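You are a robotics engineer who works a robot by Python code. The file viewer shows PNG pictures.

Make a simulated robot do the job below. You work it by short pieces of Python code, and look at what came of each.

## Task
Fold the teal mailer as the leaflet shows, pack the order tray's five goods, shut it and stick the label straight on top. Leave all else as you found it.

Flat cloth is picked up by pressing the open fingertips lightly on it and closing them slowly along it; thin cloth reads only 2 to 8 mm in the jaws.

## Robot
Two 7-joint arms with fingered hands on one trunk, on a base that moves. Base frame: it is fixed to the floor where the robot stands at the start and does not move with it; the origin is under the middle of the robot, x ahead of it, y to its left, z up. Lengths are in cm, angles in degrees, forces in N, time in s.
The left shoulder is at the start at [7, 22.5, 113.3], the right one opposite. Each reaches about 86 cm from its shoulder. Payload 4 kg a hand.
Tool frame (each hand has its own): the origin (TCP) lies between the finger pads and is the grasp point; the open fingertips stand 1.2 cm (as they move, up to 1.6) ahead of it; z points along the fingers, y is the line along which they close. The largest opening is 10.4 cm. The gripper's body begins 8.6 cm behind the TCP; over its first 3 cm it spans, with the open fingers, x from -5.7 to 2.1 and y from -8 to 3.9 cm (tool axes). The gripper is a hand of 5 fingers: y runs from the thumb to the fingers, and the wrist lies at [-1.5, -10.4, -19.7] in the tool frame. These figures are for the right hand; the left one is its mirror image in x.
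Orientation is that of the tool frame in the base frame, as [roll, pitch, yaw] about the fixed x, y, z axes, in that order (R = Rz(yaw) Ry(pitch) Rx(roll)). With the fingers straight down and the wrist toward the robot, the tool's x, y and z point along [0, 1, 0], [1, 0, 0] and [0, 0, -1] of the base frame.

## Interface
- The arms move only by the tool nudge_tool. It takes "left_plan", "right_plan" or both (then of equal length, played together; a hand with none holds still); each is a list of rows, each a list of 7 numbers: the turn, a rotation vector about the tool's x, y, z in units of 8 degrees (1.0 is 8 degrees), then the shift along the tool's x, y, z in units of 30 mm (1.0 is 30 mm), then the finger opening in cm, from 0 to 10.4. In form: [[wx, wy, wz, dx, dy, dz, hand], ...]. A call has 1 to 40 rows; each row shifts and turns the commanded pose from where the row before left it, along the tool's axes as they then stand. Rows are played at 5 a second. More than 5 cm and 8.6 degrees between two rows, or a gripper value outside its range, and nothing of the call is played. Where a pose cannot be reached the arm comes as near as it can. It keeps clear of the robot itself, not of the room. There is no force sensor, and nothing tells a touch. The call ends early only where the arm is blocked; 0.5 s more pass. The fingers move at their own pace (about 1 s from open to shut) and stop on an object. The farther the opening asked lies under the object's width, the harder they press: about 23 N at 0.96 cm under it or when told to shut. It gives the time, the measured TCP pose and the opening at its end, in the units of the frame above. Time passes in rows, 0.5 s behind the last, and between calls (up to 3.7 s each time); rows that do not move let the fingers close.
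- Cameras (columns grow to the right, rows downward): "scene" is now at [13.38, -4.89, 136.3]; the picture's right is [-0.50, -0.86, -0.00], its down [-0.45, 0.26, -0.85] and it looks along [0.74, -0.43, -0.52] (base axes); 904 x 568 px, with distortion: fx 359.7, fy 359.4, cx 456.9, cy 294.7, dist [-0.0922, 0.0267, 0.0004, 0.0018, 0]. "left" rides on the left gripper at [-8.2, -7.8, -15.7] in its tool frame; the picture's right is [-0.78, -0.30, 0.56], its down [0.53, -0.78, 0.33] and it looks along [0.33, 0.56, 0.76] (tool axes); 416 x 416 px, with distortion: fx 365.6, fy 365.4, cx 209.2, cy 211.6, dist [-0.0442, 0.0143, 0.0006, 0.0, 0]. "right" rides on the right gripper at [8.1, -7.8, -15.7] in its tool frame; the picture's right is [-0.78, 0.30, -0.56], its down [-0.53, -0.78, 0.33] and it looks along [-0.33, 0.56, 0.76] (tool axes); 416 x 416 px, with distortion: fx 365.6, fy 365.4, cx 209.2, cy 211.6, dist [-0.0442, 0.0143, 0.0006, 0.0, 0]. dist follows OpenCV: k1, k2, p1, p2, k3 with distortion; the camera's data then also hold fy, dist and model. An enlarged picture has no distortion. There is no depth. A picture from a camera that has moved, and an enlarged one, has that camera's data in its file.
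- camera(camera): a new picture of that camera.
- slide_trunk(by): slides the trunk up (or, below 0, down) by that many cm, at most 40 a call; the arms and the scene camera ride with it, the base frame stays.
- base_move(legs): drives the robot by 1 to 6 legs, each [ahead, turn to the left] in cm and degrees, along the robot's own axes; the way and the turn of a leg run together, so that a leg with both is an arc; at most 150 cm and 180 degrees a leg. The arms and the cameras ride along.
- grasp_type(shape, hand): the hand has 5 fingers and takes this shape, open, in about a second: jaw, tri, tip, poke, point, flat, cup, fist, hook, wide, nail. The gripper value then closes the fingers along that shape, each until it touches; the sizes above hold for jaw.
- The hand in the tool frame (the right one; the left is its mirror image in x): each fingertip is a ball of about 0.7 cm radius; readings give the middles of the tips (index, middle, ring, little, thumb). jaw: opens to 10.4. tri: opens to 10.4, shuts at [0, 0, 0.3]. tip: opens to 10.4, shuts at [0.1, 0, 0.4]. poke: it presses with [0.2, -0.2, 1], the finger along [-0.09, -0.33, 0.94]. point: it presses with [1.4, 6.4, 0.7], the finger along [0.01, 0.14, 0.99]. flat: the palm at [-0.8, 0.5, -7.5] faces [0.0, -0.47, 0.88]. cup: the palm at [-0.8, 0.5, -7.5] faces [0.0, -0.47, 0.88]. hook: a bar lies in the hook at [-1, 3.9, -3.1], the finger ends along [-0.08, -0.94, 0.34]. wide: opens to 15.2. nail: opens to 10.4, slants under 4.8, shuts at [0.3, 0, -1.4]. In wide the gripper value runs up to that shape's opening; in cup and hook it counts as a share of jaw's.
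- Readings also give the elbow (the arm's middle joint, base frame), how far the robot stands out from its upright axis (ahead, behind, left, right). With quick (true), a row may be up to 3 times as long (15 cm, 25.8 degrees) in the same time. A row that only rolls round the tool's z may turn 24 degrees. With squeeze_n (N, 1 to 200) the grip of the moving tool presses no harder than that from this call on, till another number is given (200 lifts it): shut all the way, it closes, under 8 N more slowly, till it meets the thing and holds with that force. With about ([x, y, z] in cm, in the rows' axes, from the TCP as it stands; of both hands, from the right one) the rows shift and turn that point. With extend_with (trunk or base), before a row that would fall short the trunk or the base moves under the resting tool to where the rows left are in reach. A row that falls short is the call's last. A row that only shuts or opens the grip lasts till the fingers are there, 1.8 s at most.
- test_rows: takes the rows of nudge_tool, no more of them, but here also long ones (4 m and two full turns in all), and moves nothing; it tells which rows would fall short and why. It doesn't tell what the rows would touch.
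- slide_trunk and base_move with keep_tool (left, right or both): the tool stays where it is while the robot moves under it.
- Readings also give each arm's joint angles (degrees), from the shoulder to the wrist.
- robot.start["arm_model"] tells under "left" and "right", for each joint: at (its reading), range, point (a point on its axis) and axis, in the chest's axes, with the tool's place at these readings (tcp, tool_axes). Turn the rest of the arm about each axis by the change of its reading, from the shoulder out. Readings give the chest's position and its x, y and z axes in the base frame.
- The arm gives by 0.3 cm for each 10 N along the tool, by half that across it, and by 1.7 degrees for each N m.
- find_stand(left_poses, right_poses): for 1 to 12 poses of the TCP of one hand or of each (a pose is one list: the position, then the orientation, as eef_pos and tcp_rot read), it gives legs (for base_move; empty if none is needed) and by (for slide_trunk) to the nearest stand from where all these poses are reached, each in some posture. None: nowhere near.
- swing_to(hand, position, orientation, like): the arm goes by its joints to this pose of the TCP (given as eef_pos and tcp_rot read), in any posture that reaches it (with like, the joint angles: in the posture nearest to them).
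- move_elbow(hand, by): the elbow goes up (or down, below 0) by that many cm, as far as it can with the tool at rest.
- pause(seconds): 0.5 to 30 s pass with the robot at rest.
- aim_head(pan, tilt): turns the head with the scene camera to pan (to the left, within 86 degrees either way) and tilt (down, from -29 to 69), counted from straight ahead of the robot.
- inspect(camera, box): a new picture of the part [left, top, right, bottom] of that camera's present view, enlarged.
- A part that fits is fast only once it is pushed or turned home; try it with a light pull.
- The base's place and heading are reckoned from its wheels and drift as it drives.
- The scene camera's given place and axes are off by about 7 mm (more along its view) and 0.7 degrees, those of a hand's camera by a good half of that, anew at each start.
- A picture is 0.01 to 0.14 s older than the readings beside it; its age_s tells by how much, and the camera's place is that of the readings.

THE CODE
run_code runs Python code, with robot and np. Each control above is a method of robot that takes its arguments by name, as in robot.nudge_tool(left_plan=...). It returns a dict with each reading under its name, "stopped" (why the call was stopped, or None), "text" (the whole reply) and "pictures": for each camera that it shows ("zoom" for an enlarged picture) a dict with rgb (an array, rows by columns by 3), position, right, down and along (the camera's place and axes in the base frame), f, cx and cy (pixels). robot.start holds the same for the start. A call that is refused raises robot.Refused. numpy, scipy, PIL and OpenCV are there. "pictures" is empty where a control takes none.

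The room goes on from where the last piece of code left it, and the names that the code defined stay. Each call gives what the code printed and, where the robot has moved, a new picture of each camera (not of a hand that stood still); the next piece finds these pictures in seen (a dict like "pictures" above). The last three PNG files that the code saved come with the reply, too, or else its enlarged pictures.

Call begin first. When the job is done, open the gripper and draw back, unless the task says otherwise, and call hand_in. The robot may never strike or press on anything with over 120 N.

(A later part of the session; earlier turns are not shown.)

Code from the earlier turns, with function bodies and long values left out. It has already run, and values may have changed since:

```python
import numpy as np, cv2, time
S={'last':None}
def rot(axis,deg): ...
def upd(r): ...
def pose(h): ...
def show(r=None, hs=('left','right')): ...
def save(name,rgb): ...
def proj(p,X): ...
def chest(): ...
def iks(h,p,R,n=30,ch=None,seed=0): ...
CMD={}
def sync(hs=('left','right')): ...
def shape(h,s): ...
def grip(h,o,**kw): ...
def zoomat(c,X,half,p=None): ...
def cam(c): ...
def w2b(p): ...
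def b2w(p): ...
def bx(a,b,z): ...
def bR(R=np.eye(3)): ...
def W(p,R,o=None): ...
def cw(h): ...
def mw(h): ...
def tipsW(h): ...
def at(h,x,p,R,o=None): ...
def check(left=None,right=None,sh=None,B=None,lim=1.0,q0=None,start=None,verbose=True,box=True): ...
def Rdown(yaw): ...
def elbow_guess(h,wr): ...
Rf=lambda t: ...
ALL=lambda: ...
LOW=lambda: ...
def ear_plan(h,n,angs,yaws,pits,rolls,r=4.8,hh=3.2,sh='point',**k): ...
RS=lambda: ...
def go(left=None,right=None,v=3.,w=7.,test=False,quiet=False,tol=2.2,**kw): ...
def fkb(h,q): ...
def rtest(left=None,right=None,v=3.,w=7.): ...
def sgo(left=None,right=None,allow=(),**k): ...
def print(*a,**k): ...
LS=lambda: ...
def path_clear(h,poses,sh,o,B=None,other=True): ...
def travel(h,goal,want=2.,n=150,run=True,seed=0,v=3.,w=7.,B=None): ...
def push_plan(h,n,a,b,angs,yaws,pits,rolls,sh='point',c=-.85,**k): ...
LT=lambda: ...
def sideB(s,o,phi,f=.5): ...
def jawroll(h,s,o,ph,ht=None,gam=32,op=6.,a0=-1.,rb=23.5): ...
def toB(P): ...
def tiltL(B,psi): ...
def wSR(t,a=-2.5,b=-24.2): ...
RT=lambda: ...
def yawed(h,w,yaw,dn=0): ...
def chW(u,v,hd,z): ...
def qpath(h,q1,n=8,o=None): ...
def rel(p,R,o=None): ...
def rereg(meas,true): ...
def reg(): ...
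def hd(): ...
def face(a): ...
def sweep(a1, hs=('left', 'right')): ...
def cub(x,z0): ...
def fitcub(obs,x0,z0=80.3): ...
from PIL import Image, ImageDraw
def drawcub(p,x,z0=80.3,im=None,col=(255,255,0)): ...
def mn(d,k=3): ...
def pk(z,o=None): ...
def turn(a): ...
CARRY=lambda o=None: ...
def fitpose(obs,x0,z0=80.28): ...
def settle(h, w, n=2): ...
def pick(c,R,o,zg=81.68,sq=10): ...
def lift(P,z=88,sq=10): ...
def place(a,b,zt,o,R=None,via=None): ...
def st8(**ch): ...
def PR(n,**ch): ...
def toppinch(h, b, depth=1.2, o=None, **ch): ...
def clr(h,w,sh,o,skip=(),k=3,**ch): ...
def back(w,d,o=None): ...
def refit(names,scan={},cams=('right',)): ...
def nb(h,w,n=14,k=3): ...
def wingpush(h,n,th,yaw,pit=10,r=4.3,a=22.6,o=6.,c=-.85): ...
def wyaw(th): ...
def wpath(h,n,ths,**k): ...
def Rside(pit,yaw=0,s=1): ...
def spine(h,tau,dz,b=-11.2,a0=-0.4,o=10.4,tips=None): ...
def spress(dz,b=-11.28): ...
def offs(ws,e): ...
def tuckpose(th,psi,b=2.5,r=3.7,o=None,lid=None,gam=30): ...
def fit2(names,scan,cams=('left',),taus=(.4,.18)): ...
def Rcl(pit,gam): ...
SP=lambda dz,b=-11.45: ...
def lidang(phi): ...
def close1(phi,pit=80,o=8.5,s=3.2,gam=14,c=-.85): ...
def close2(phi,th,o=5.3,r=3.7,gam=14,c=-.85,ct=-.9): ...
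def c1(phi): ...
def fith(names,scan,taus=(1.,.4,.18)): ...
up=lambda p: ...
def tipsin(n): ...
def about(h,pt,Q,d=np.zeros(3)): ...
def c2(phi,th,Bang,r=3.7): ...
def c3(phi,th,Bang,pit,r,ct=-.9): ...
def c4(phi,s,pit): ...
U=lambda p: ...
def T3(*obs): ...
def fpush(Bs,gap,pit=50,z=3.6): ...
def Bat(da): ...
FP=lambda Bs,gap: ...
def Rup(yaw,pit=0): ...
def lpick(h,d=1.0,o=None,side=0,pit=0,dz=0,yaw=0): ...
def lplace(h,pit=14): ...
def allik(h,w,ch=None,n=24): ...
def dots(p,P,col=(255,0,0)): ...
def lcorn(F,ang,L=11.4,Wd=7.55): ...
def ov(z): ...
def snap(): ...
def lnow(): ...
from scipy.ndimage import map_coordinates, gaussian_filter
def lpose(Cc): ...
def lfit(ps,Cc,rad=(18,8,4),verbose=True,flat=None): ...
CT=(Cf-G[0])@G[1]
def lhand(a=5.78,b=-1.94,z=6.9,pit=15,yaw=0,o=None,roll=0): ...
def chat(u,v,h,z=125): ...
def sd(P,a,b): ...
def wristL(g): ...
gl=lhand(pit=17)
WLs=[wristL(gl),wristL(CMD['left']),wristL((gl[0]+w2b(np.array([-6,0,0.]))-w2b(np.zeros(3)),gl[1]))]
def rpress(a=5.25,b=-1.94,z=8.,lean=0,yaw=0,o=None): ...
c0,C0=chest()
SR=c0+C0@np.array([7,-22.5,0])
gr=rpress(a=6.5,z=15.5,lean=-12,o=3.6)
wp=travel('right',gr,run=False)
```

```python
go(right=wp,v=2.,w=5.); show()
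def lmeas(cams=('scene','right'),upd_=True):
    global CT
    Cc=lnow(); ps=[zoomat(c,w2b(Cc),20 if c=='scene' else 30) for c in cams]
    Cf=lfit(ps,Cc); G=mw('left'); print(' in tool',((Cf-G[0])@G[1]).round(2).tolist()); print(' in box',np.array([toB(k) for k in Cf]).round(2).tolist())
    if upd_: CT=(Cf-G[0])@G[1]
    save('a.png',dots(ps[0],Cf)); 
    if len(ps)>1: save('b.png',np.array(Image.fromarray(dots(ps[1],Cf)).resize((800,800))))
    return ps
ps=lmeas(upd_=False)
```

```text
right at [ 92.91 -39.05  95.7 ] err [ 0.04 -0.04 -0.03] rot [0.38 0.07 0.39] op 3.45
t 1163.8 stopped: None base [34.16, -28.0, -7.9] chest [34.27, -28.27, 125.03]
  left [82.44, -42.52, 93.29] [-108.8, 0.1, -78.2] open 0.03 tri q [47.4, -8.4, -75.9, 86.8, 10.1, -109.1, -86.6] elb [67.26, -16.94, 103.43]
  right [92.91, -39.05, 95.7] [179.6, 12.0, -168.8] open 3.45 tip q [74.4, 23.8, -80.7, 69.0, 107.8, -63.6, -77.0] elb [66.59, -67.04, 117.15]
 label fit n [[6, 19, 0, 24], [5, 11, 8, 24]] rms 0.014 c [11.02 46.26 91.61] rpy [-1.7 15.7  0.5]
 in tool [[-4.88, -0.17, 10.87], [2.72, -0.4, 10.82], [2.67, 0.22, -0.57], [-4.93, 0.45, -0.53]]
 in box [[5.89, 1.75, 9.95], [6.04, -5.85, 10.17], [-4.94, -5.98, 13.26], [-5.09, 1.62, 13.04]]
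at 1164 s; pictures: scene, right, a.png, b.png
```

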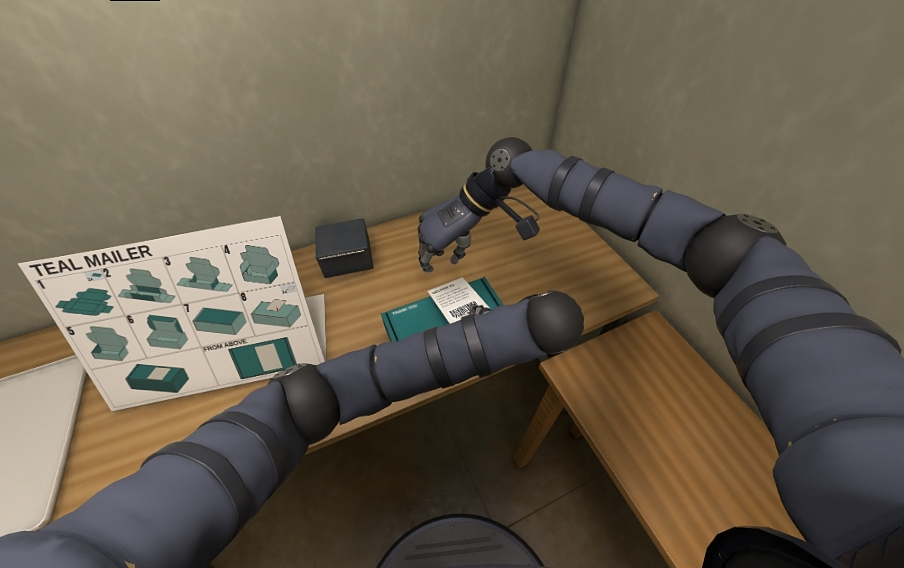

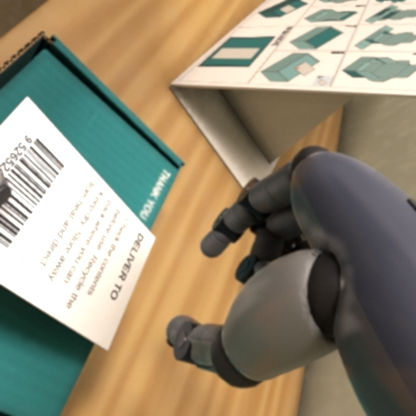

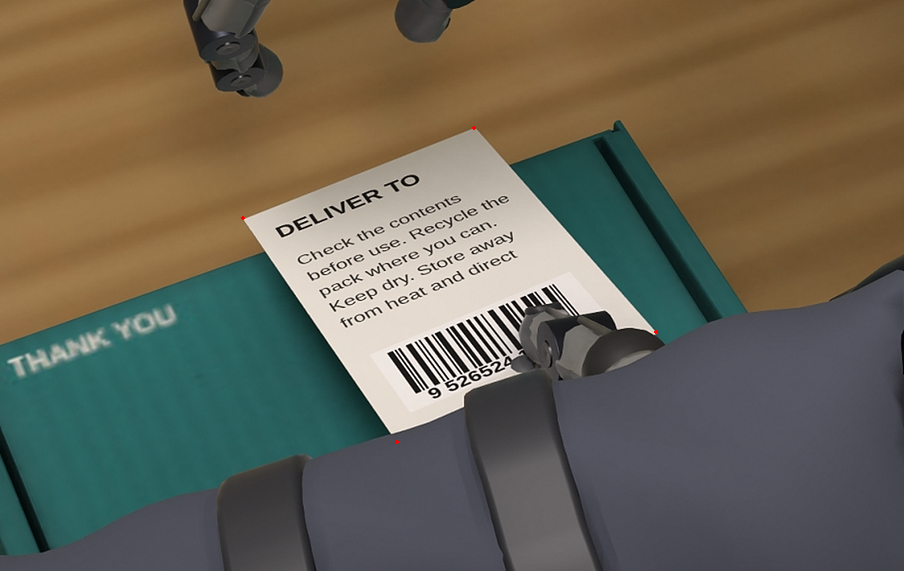

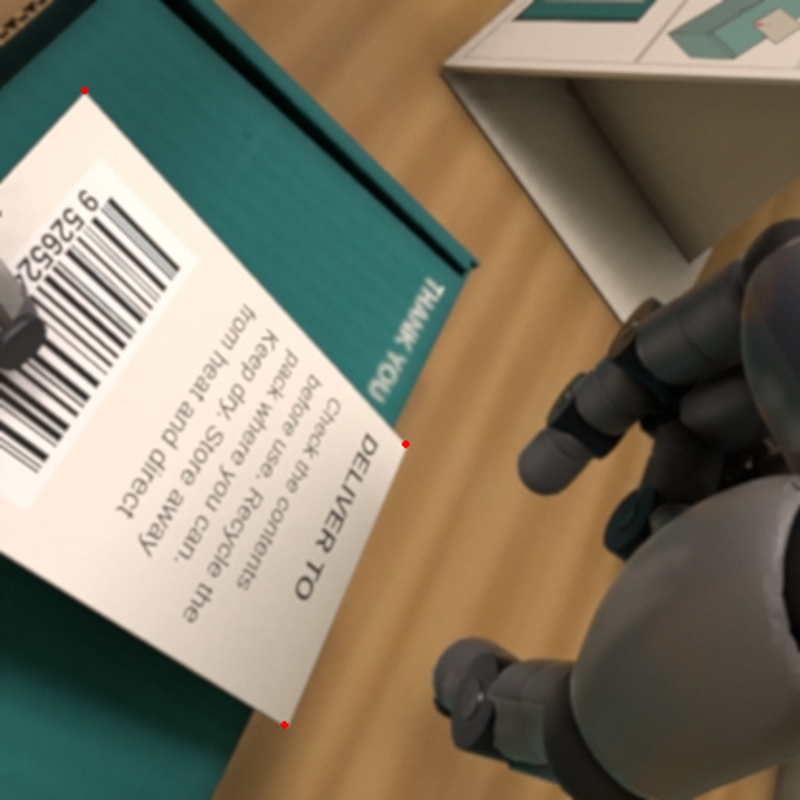

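```python
Cf=lfit(ps,lnow()); G=mw('left'); CT=(Cf-G[0])@G[1]
g=lhand(z=7.55,pit=17.5); print(clr('left',g,'tri',0.))
EL2=settle('left',g); print(EL2); show(hs=('left',))
ps=lmeas(upd_=False)
Lid=np.array([bx(6.75,b,6.9) for b in np.linspace(-10.25,10.25,12)]+[bx(a,s*10.25,6.9-(6.75-a)*.04) for a in np.linspace(-6.65,6.75,8) for s in (-1,1)])
z=zoomat('scene',w2b(Lid),8); save('a.png',dots(z,Lid)); pr=cam('right'); save('b.png',np.array(Image.fromarray(dots(pr,Lid)).resize((832,832))))
```

```text
label fit n [[6, 19, 0, 24], [5, 11, 8, 24]] rms 0.014 c [11.02 46.26 91.61] rpy [-1.7 15.7  0.5]
[(1.5, 'F', 'middle1'), (2.4, 'lid', 'middle1'), (2.4, 'tuck', 'middle1')]
[ 0.06  0.09 -0.02]
t 1165.0 stopped: None base [34.16, -28.0, -7.9] chest [34.3, -28.29, 125.03]
  left [82.37, -42.32, 91.11] [-110.2, 1.9, -79.0] open 0.03 tri q [49.3, -7.3, -80.0, 85.0, 14.9, -106.7, -84.1] elb [68.0, -16.52, 104.25]
 label fit n [[11, 21, 0, 21], [19, 15, 5, 24]] rms 0.021 c [10.96 46.58 89.41] rpy [ 0.2 16.8  0.2]
 in tool [[-4.99, -0.26, 10.84], [2.6, -0.48, 10.79], [2.54, 0.19, -0.6], [-5.06, 0.42, -0.55]]
 in box [[5.85, 2.04, 7.77], [5.89, -5.56, 7.75], [-5.03, -5.63, 11.06], [-5.07, 1.97, 11.07]]
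at 1165 s; pictures: scene, left, a.png, b.png
```

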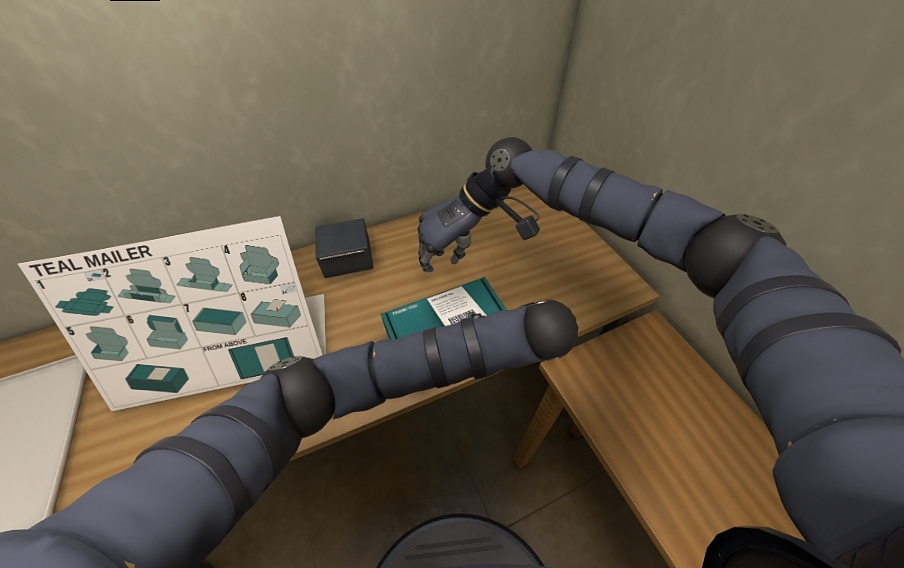

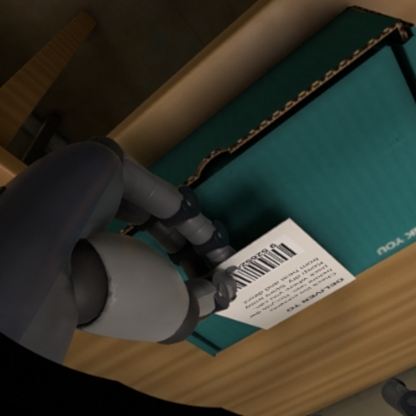

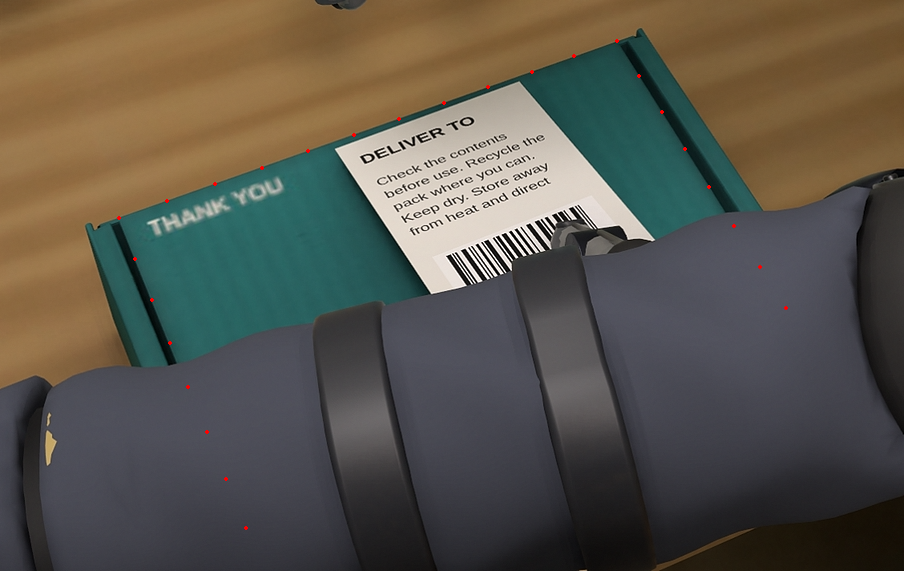

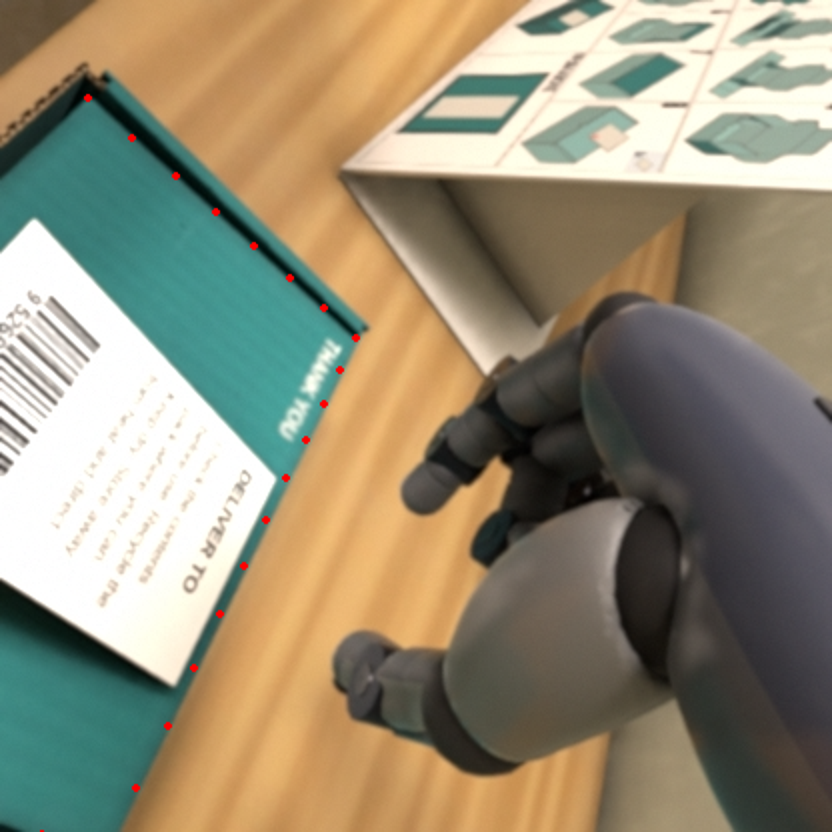

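```python
Cf=lfit(ps,lnow()); G=mw('left'); CT=(Cf-G[0])@G[1]
g=lhand(a=5.8,z=6.9,pit=17.); print(clr('left',g,'tri',0.))
go(left=(g[0]+EL2,g[1],None),v=.4)
ER=settle('right',rpress(a=5.25,z=9.3,lean=-12)); print(ER); show()
print([toB(t).round(2) for t in tipsW('right')[[0,4]]])
ps=lmeas(upd_=False)
```

```text
label fit n [[11, 21, 0, 21], [19, 15, 5, 24]] rms 0.021 c [10.96 46.58 89.41] rpy [ 0.2 16.8  0.2]
[(0.7, 'F', 'middle1'), (1.6, 'lid', 'middle1'), (1.6, 'tuck', 'middle1')]
  left at [ 82.48 -42.26  90.34] err [0.09 0.1  0.07] rot [ 0.18 -0.14  0.4 ] op 0.03
[-0.04  0.11  0.13]
t 1168.2 stopped: None base [34.16, -28.0, -7.9] chest [34.37, -28.24, 124.99]
  left [82.47, -42.27, 90.35] [-110.2, 1.9, -78.9] open 0.03 tri q [51.3, -7.0, -82.9, 84.1, 17.9, -104.9, -81.5] elb [68.77, -16.15, 104.84]
  right [91.57, -39.18, 89.58] [179.5, 11.9, -169.0] open 3.45 tip q [69.0, 23.9, -82.6, 68.2, 106.6, -58.8, -80.6] elb [65.26, -66.69, 114.29]
[array([5.3 , 0.71, 9.26]), array([ 5.3 , -4.31,  9.27])]
 label fit n [[2, 14, 0, 18], [2, 14, 7, 24]] rms 0.010 c [11.   46.48 88.61] rpy [ 0.8 17.   0.5]
 in tool [[-4.88, -0.21, 10.78], [2.72, -0.36, 10.77], [2.7, 0.27, -0.62], [-4.9, 0.42, -0.61]]
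 in box [[5.88, 1.98, 6.99], [5.95, -5.62, 6.88], [-4.96, -5.76, 10.22], [-5.03, 1.84, 10.33]]
at 1168 s; pictures: scene, right, left, a.png, b.png
```

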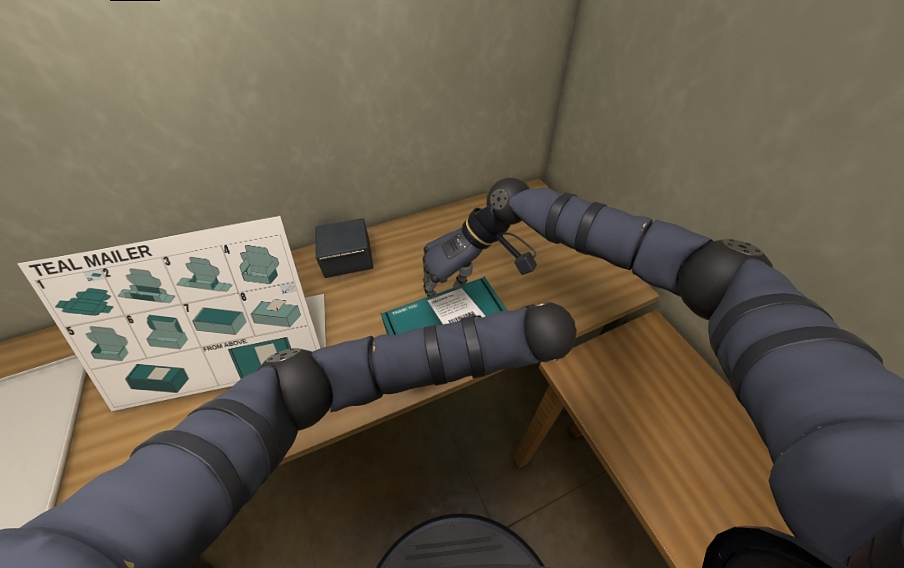

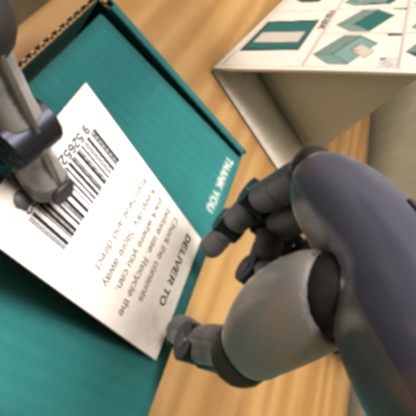

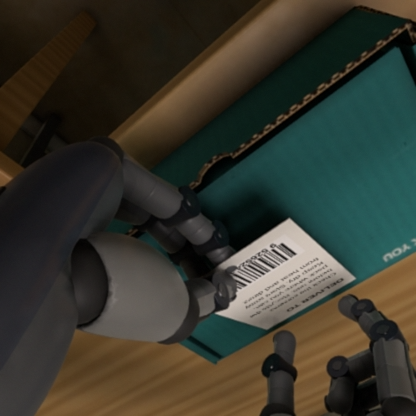

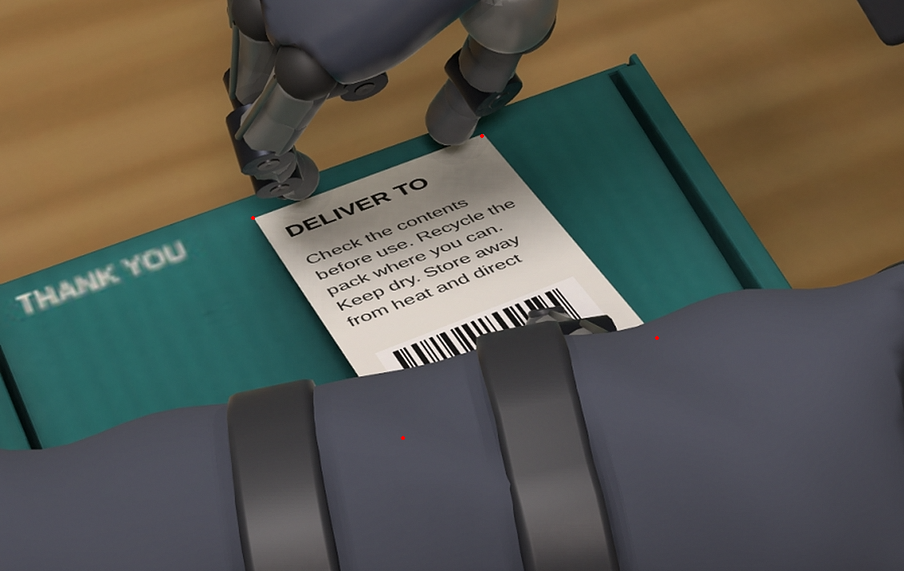

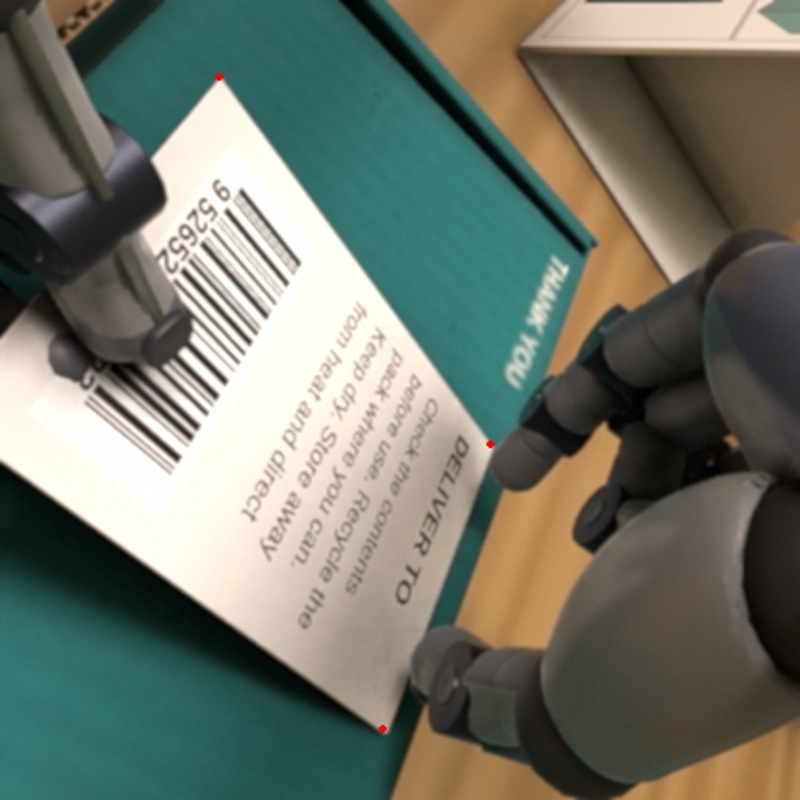

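```python
Cf=lfit(ps,lnow()); 
Q=rot([0,0,1],-.6); pt=Cf[:2].mean(0); d=bx(5.82,-1.92,6.9)-pt; d[2]=-.05
go(left=about('left',pt,Q,d),v=.3)
for zz in (8.3,8.1,7.9,7.75):
    g=rpress(a=5.2,z=zz,lean=-12); go(right=(g[0]+ER,g[1],None),v=.4,quiet=True)
    print(zz,[toB(t).round(2) for t in tipsW('right')[[0,4]]],S['last']['right_fingertips'][0],S['last']['right_fingertips'][4],(pose('right')[0]-g[0]).round(2))
ps=lmeas(upd_=False)
```

```text
label fit n [[2, 14, 0, 18], [2, 14, 7, 24]] rms 0.010 c [11.   46.48 88.61] rpy [ 0.8 17.   0.5]
  left at [ 82.26 -42.33  90.23] err [-0.02  0.04  0.01] rot [ 0.2  -0.24  0.4 ] op 0.03
8.3 [array([5.42, 0.67, 8.27]), array([ 5.42, -4.35,  8.28])] [-0.01, 2.45, 0.35] [0.0, -2.57, 0.29] [0.11 0.05 0.06]
8.1 [array([5.15, 0.64, 8.33]), array([ 5.22, -4.44,  8.38])] [-0.01, 2.45, 0.35] [-0.08, -2.63, 0.27] [-0.15 -0.03  0.32]
7.9 [array([5.24, 0.79, 8.09]), array([ 5.28, -4.26,  8.26])] [-0.02, 2.42, 0.46] [-0.08, -2.63, 0.27] [-0.13  0.16  0.39]
7.75 [array([5.29, 0.77, 8.16]), array([ 5.32, -4.31,  8.24])] [-0.05, 2.45, 0.37] [-0.08, -2.63, 0.27] [-0.08  0.12  0.52]
 label fit n [[0, 14, 0, 12], [0, 14, 8, 19]] rms 0.008 c [10.9  46.48 88.55] rpy [ 0.2 17.4 -0.1]
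 in tool [[-4.91, -0.23, 10.9], [2.69, -0.45, 10.86], [2.65, 0.09, -0.53], [-4.95, 0.31, -0.49]]
 in box [[5.8, 1.92, 6.86], [5.8, -5.69, 6.83], [-5.08, -5.7, 10.24], [-5.08, 1.9, 10.27]]
at 1172 s; pictures: scene, right, a.png, b.png
```

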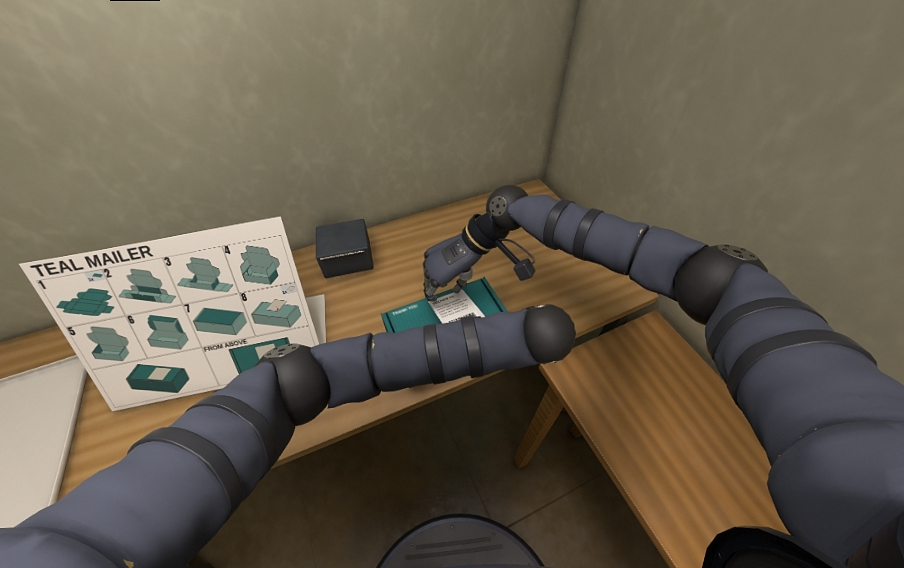

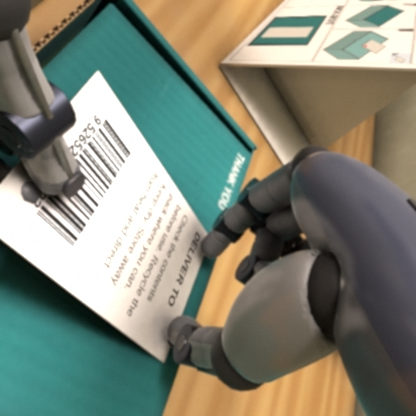

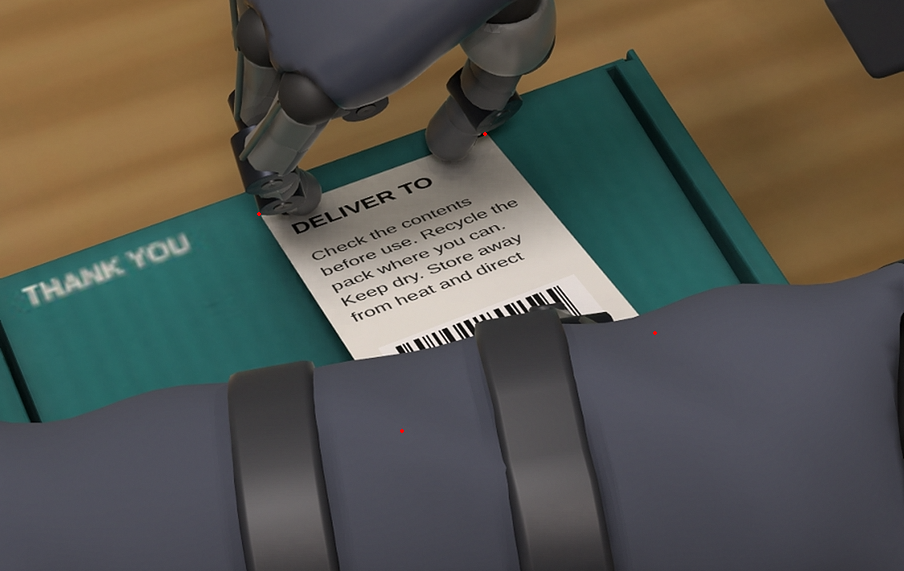

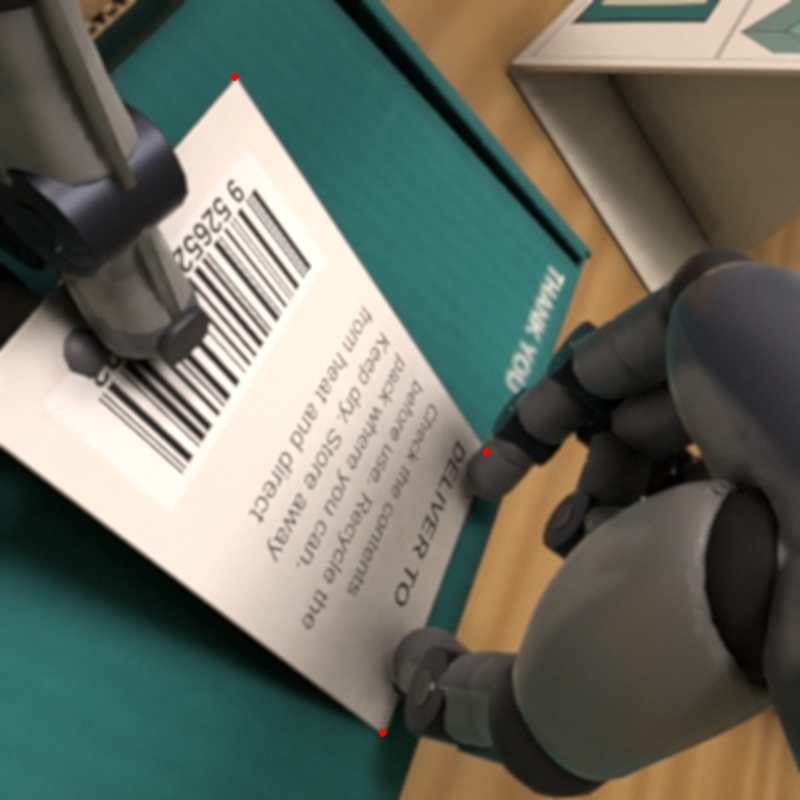

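```python
p0,R0=mw('left'); print(toB(p0))
way=[]
for da in (0,-.5,-1,-1.5,-2,-2.5,-3,-4,-6):
    for dz in np.arange(-2.5,1,.05):
        g=W(p0+bR()@np.array([da,0,dz]),R0,1.0)
        c=clr('left',g,'tri',1.0,k=1)[0]
        if c[0]>=.5: break
    print(da,round(dz,2),c); way.append((da,dz))
```

```text
[-4.54 -3.05 10.23]
0 -0.0 (0.5, 'F', 'middle1')
-0.5 -0.05 (0.5, 'F', 'middle1')
-1 -0.25 (0.5, 'F', 'middle2')
-1.5 -0.25 (0.5, 'F', 'middle2')
-2 -0.5 (0.5, 'F', 'middle2')
-2.5 -0.6 (0.5, 'F', 'middle2')
-3 -0.8 (0.5, 'F', 'middletip')
-4 -1.65 (0.5, 'F', 'middletip')
-6 -2.5 (2.3, 'F', 'thumbtip')
at 1172 s; pictures: none, as the robot has not moved
```

```python
c0=cw('left')
go(left=W(c0[0]+[0,0,.1],c0[1],1.0),v=.3); upd(robot.pause(seconds=.6))
print([toB(t).round(2) for t in tipsW('left')[[0,1,4]]]); print([toB(t).round(2) for t in tipsW('right')[[0,4]]])
ps=lmeas(upd_=False)
```

```text
left at [ 82.29 -42.35  90.38] err [0.01 0.02 0.06] rot [ 0.2  -0.24  0.4 ] op 0.74
[array([-4.52, -2.16,  9.15]), array([-4.46, -3.93,  9.18]), array([-3.76, -3.15, 11.28])]
[array([5.28, 0.9 , 8.08]), array([ 5.25, -4.22,  8.16])]
 label fit n [[0, 13, 0, 11], [0, 13, 3, 19]] rms 0.009 c [10.84 46.5  88.39] rpy [ 0.2 15.6 -0.3]
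 in tool [[-4.95, -0.08, 10.91], [2.65, -0.3, 10.85], [2.59, 0.59, -0.52], [-5.01, 0.81, -0.47]]
 in box [[5.8, 1.91, 6.87], [5.78, -5.69, 6.84], [-5.2, -5.67, 9.91], [-5.19, 1.93, 9.94]]
at 1173 s; pictures: scene, left, a.png, b.png
```

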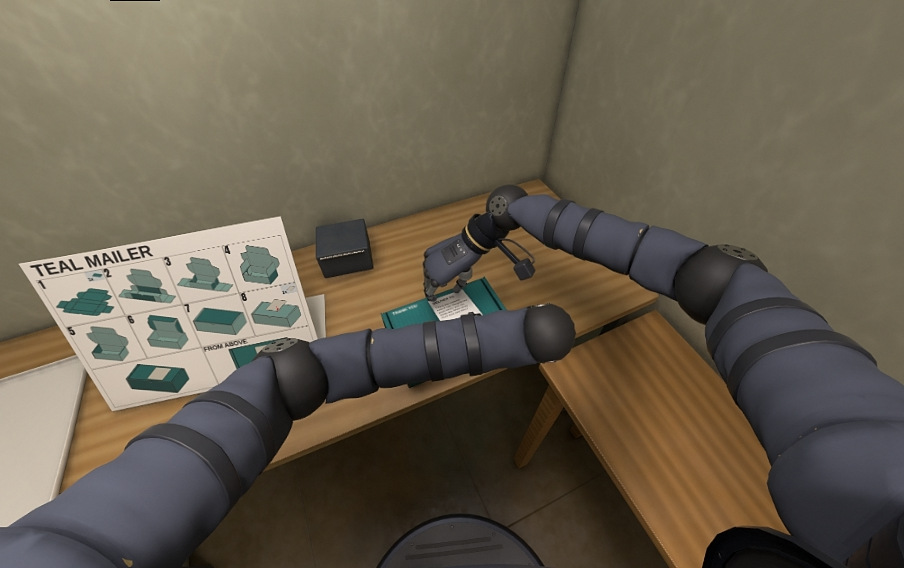

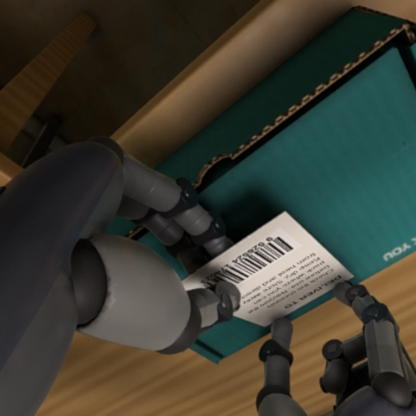

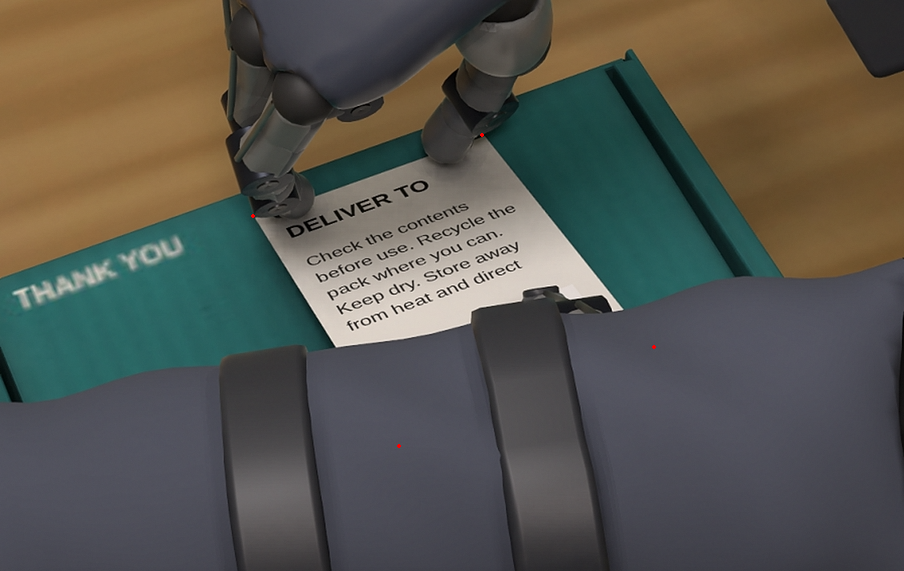

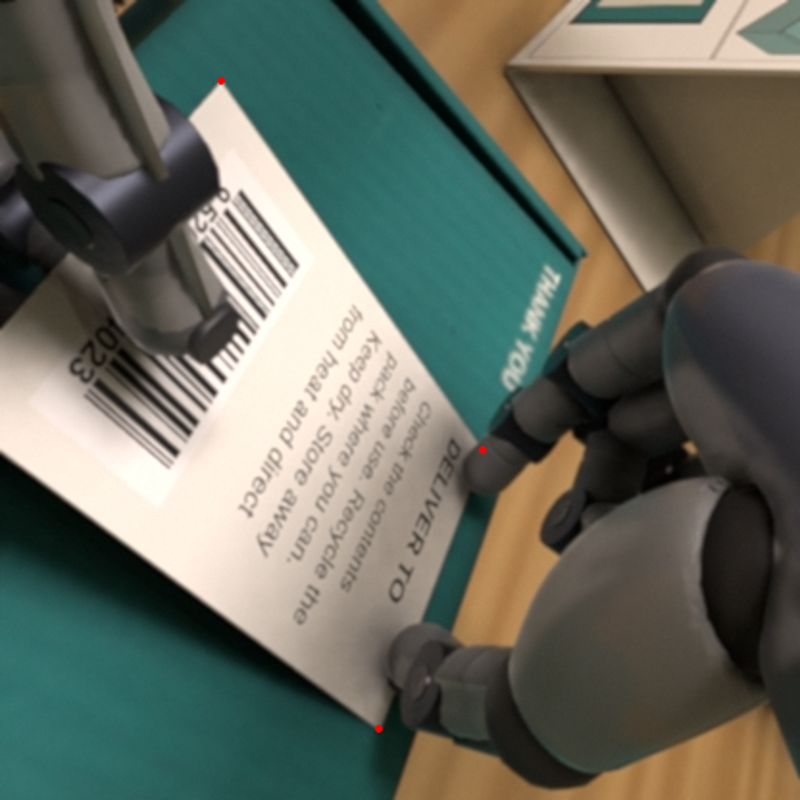

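```python
c1=cw('left'); cr=cw('right')
wl=[W(c1[0]+bR()@np.array([da,0,dz]),c1[1],1.0) for da,dz in ((-1,-.3),(-2,-.6),(-2.8,-.75))]
wr=[W(cr[0]+[0,0,dz],cr[1]) for dz in (-.03,-.1,-.15)]
check(left=wl); assert rtest(left=wl)
go(left=wl,right=wr,v=.15)
print([toB(t).round(2) for t in tipsW('left')[[0,1,4]]]); print([toB(t).round(2) for t in tipsW('right')[[0,4]]])
TG=np.array([bx(a,b,6.87-(5.8-a)*.035) for a,b in ((5.8,1.9),(5.8,-5.7),(-5.6,-5.7),(-5.6,1.9))])
def lm2(C0=TG,cams=('scene','right')):
    ps=[zoomat(c,w2b(C0),20 if c=='scene' else 30) for c in cams]
    Cf=lfit(ps,C0); print(' in box',np.array([toB(k) for k in Cf]).round(2).tolist())
    save('a.png',dots(ps[0],Cf)); 
    if len(ps)>1: save('b.png',np.array(Image.fromarray(dots(ps[1],Cf)).resize((800,800))))
    return ps,Cf
ps,Cf=lm2()
```

```text
chk left n 3 ikerr 0.0 margin 10 {'F': (0.4, 'middle2', 1)}
  left at [ 79.49 -42.86  89.73] err [-0.04  0.04  0.16] rot [ 0.2  -0.24  0.5 ] op 0.99
  right at [ 91.47 -39.03  88.21] err [-0.08  0.11  0.24] rot [ 0.52 -0.1   0.22] op 3.62
[array([-7.36, -2.13,  8.51]), array([-7.49, -3.98,  8.61]), array([-6.56, -3.13, 10.87])]
[array([5.26, 0.99, 7.77]), array([ 5.17, -4.12,  8.02])]
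 label fit n [[0, 14, 0, 13], [0, 12, 13, 20]] rms 0.011 c [10.67 46.53 86.7 ] rpy [ 1.  -1.5 -1.5]
 in box [[5.91, 1.82, 6.91], [5.74, -5.78, 6.79], [-5.66, -5.51, 6.49], [-5.49, 2.09, 6.62]]
at 1178 s; pictures: scene, left, a.png, b.png
```

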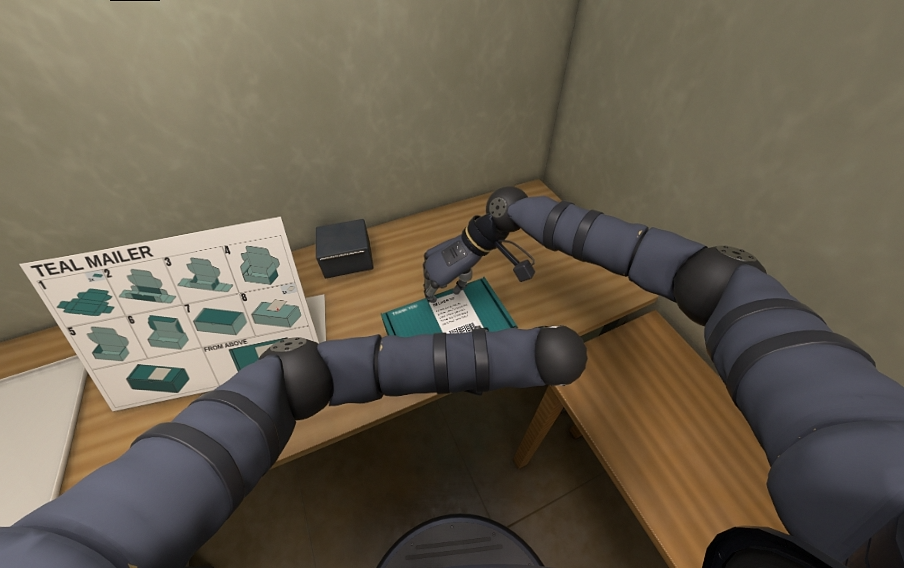

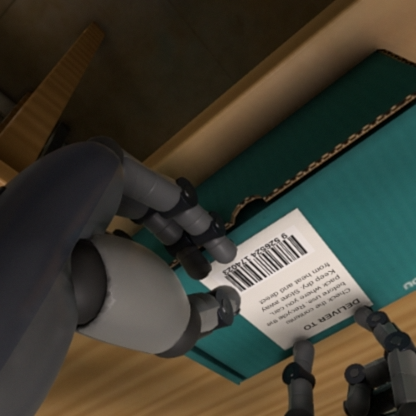

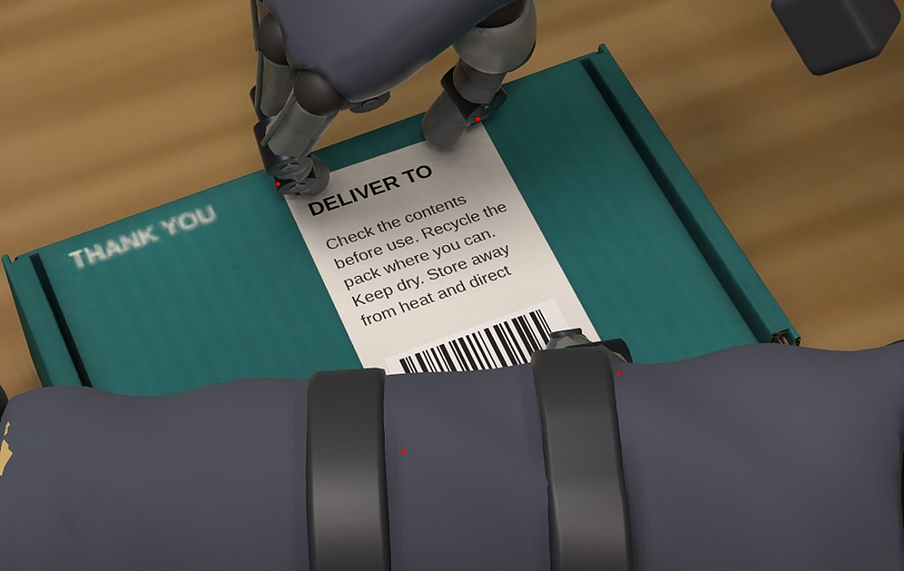

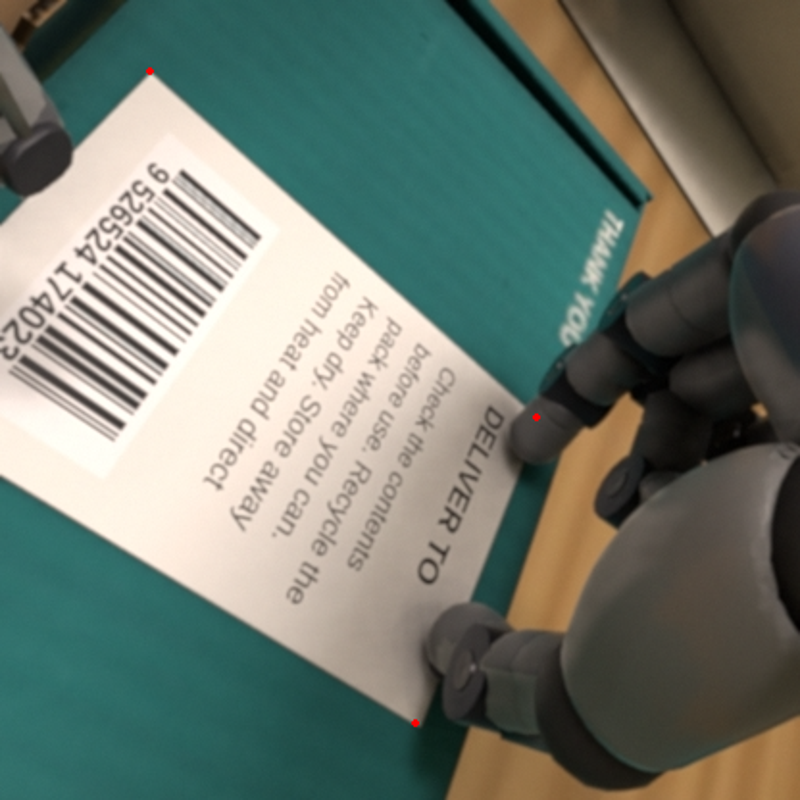

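```python
c1=cw('left')
w1=W(c1[0]+bR()@np.array([-1,1,3]),c1[1],1.0)
w2=W(np.array([7,62,96.]),Rup(-12,17),1.0)
w3=W(np.array([8,72,96.]),Rup(-15,15),1.0)
sgo(left=[w1,w2,w3],v=2.)
show()
z=zoomat('scene',w2b(ALL()),6); save('a.png',z['rgb'])
```

```text
chk left n 17 ikerr 0.0 margin 3 {}
  left at [ 78.82 -15.72  95.89] err [-0.25  0.04 -0.11] rot [-0.01 -0.1   0.13] op 0.99
t 1181.8 stopped: None base [34.17, -28.0, -7.9] chest [34.18, -28.15, 125.22]
  left [78.82, -15.72, 95.89] [-104.9, 0.0, -93.8] open 0.99 tri q [58.2, 50.3, -94.6, 141.9, 16.7, -93.1, -83.6] elb [66.47, 14.42, 113.19]
  right [91.6, -39.13, 88.29] [179.8, 12.2, -169.0] open 3.85 tip q [67.5, 23.4, -82.6, 67.2, 105.8, -57.8, -81.7] elb [65.32, -66.21, 113.78]
at 1182 s; pictures: scene, left, a.png
```

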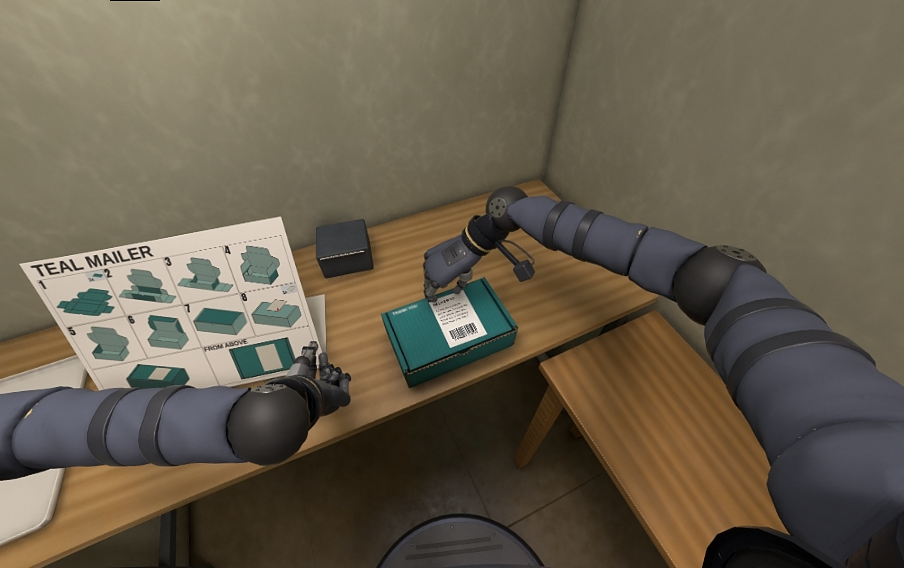

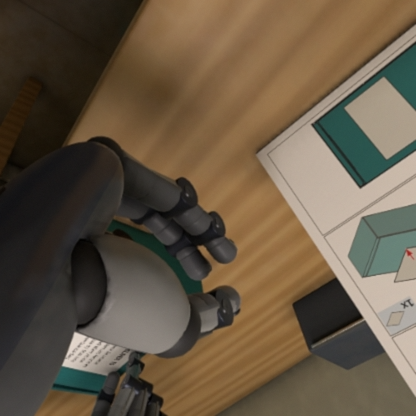

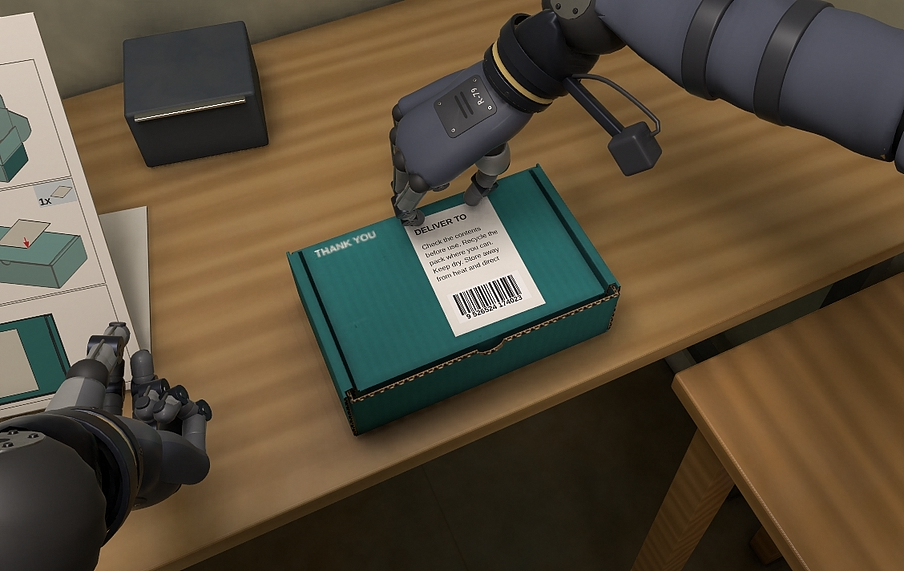

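```python
ps,Cf=lm2()
def lidview(s=45,name='c.png'):
    Lid=np.array([bx(a,b,6.7) for a in (-8,8) for b in (-12,12)]); z=zoomat('scene',w2b(Lid),3)
    A,Bb=np.meshgrid(np.arange(8.5,-8.5,-1/s),np.arange(12.5,-12.5,-1/s),indexing='ij')
    P=np.stack([A,Bb,6.9-(6.75-A)*.032],-1).reshape(-1,3); Pw=bx(0,0,0)+P@bR().T
    uv=proj(z,w2b(Pw)).reshape(A.shape+(2,)).astype(np.float32); import cv2
    im=cv2.remap(z['rgb'],uv[...,0],uv[...,1],cv2.INTER_CUBIC); save(name,im)
    g=gaussian_filter(im.astype(float),(1.5,1.5,0))
    def line(vert,x0,t0,t1,ch,sg,r=.35):
        out=[]
        for t in np.linspace(t0,t1,30):
            xs=np.arange(x0-r,x0+r,.005); a,b=(np.full_like(xs,t),xs) if vert else (xs,np.full_like(xs,t))
            v=map_coordinates(g[...,ch],[(8.5-a)*s,(12.5-b)*s],order=3,prefilter=False); out.append((t,xs[np.argmax(sg*np.gradient(v))]))
        o=np.array(out); k=np.polyfit(o[:,0],o[:,1],1); m=np.abs(o[:,1]-np.polyval(k,o[:,0])); o=o[m<np.percentile(m,75)]; k=np.polyfit(o[:,0],o[:,1],1)
        return round(float(k[1]),2),round(float(np.degrees(np.arctan(k[0]))*(1 if vert else -1)),2)
    print('lid L',line(1,10.2,-6,6,1,-1),'lid R',line(1,-10.2,-6,6,1,1),'rear',line(0,6.8,2.5,9.5,0,1),'front',line(0,-6.6,2,9.5,1,1))
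    print('lab L',line(1,1.95,-5,4,0,-1,.6),'lab R',line(1,-5.65,-5,4,0,1,.6),'near',line(0,-5.6,-5,1.4,0,1,.6),'far',line(0,5.8,-3,-.6,0,-1,.6))
lidview()
```

```text
label fit n [[0, 16, 24, 19], [0, 13, 13, 21]] rms 0.023 c [10.57 46.52 86.71] rpy [ 0.4 -3.1 -1.9]
 in box [[5.83, 1.78, 7.04], [5.61, -5.82, 6.98], [-5.78, -5.48, 6.37], [-5.56, 2.11, 6.43]]
lid L (10.31, -0.2) lid R (-10.25, -0.21) rear (6.79, -0.13) front (-6.83, -0.07)
lab L (1.96, -1.53) lab R (-5.66, -1.55) near (-5.7, -1.56) far (5.71, -1.55)
at 1182 s; pictures: a.png, b.png, c.png
```

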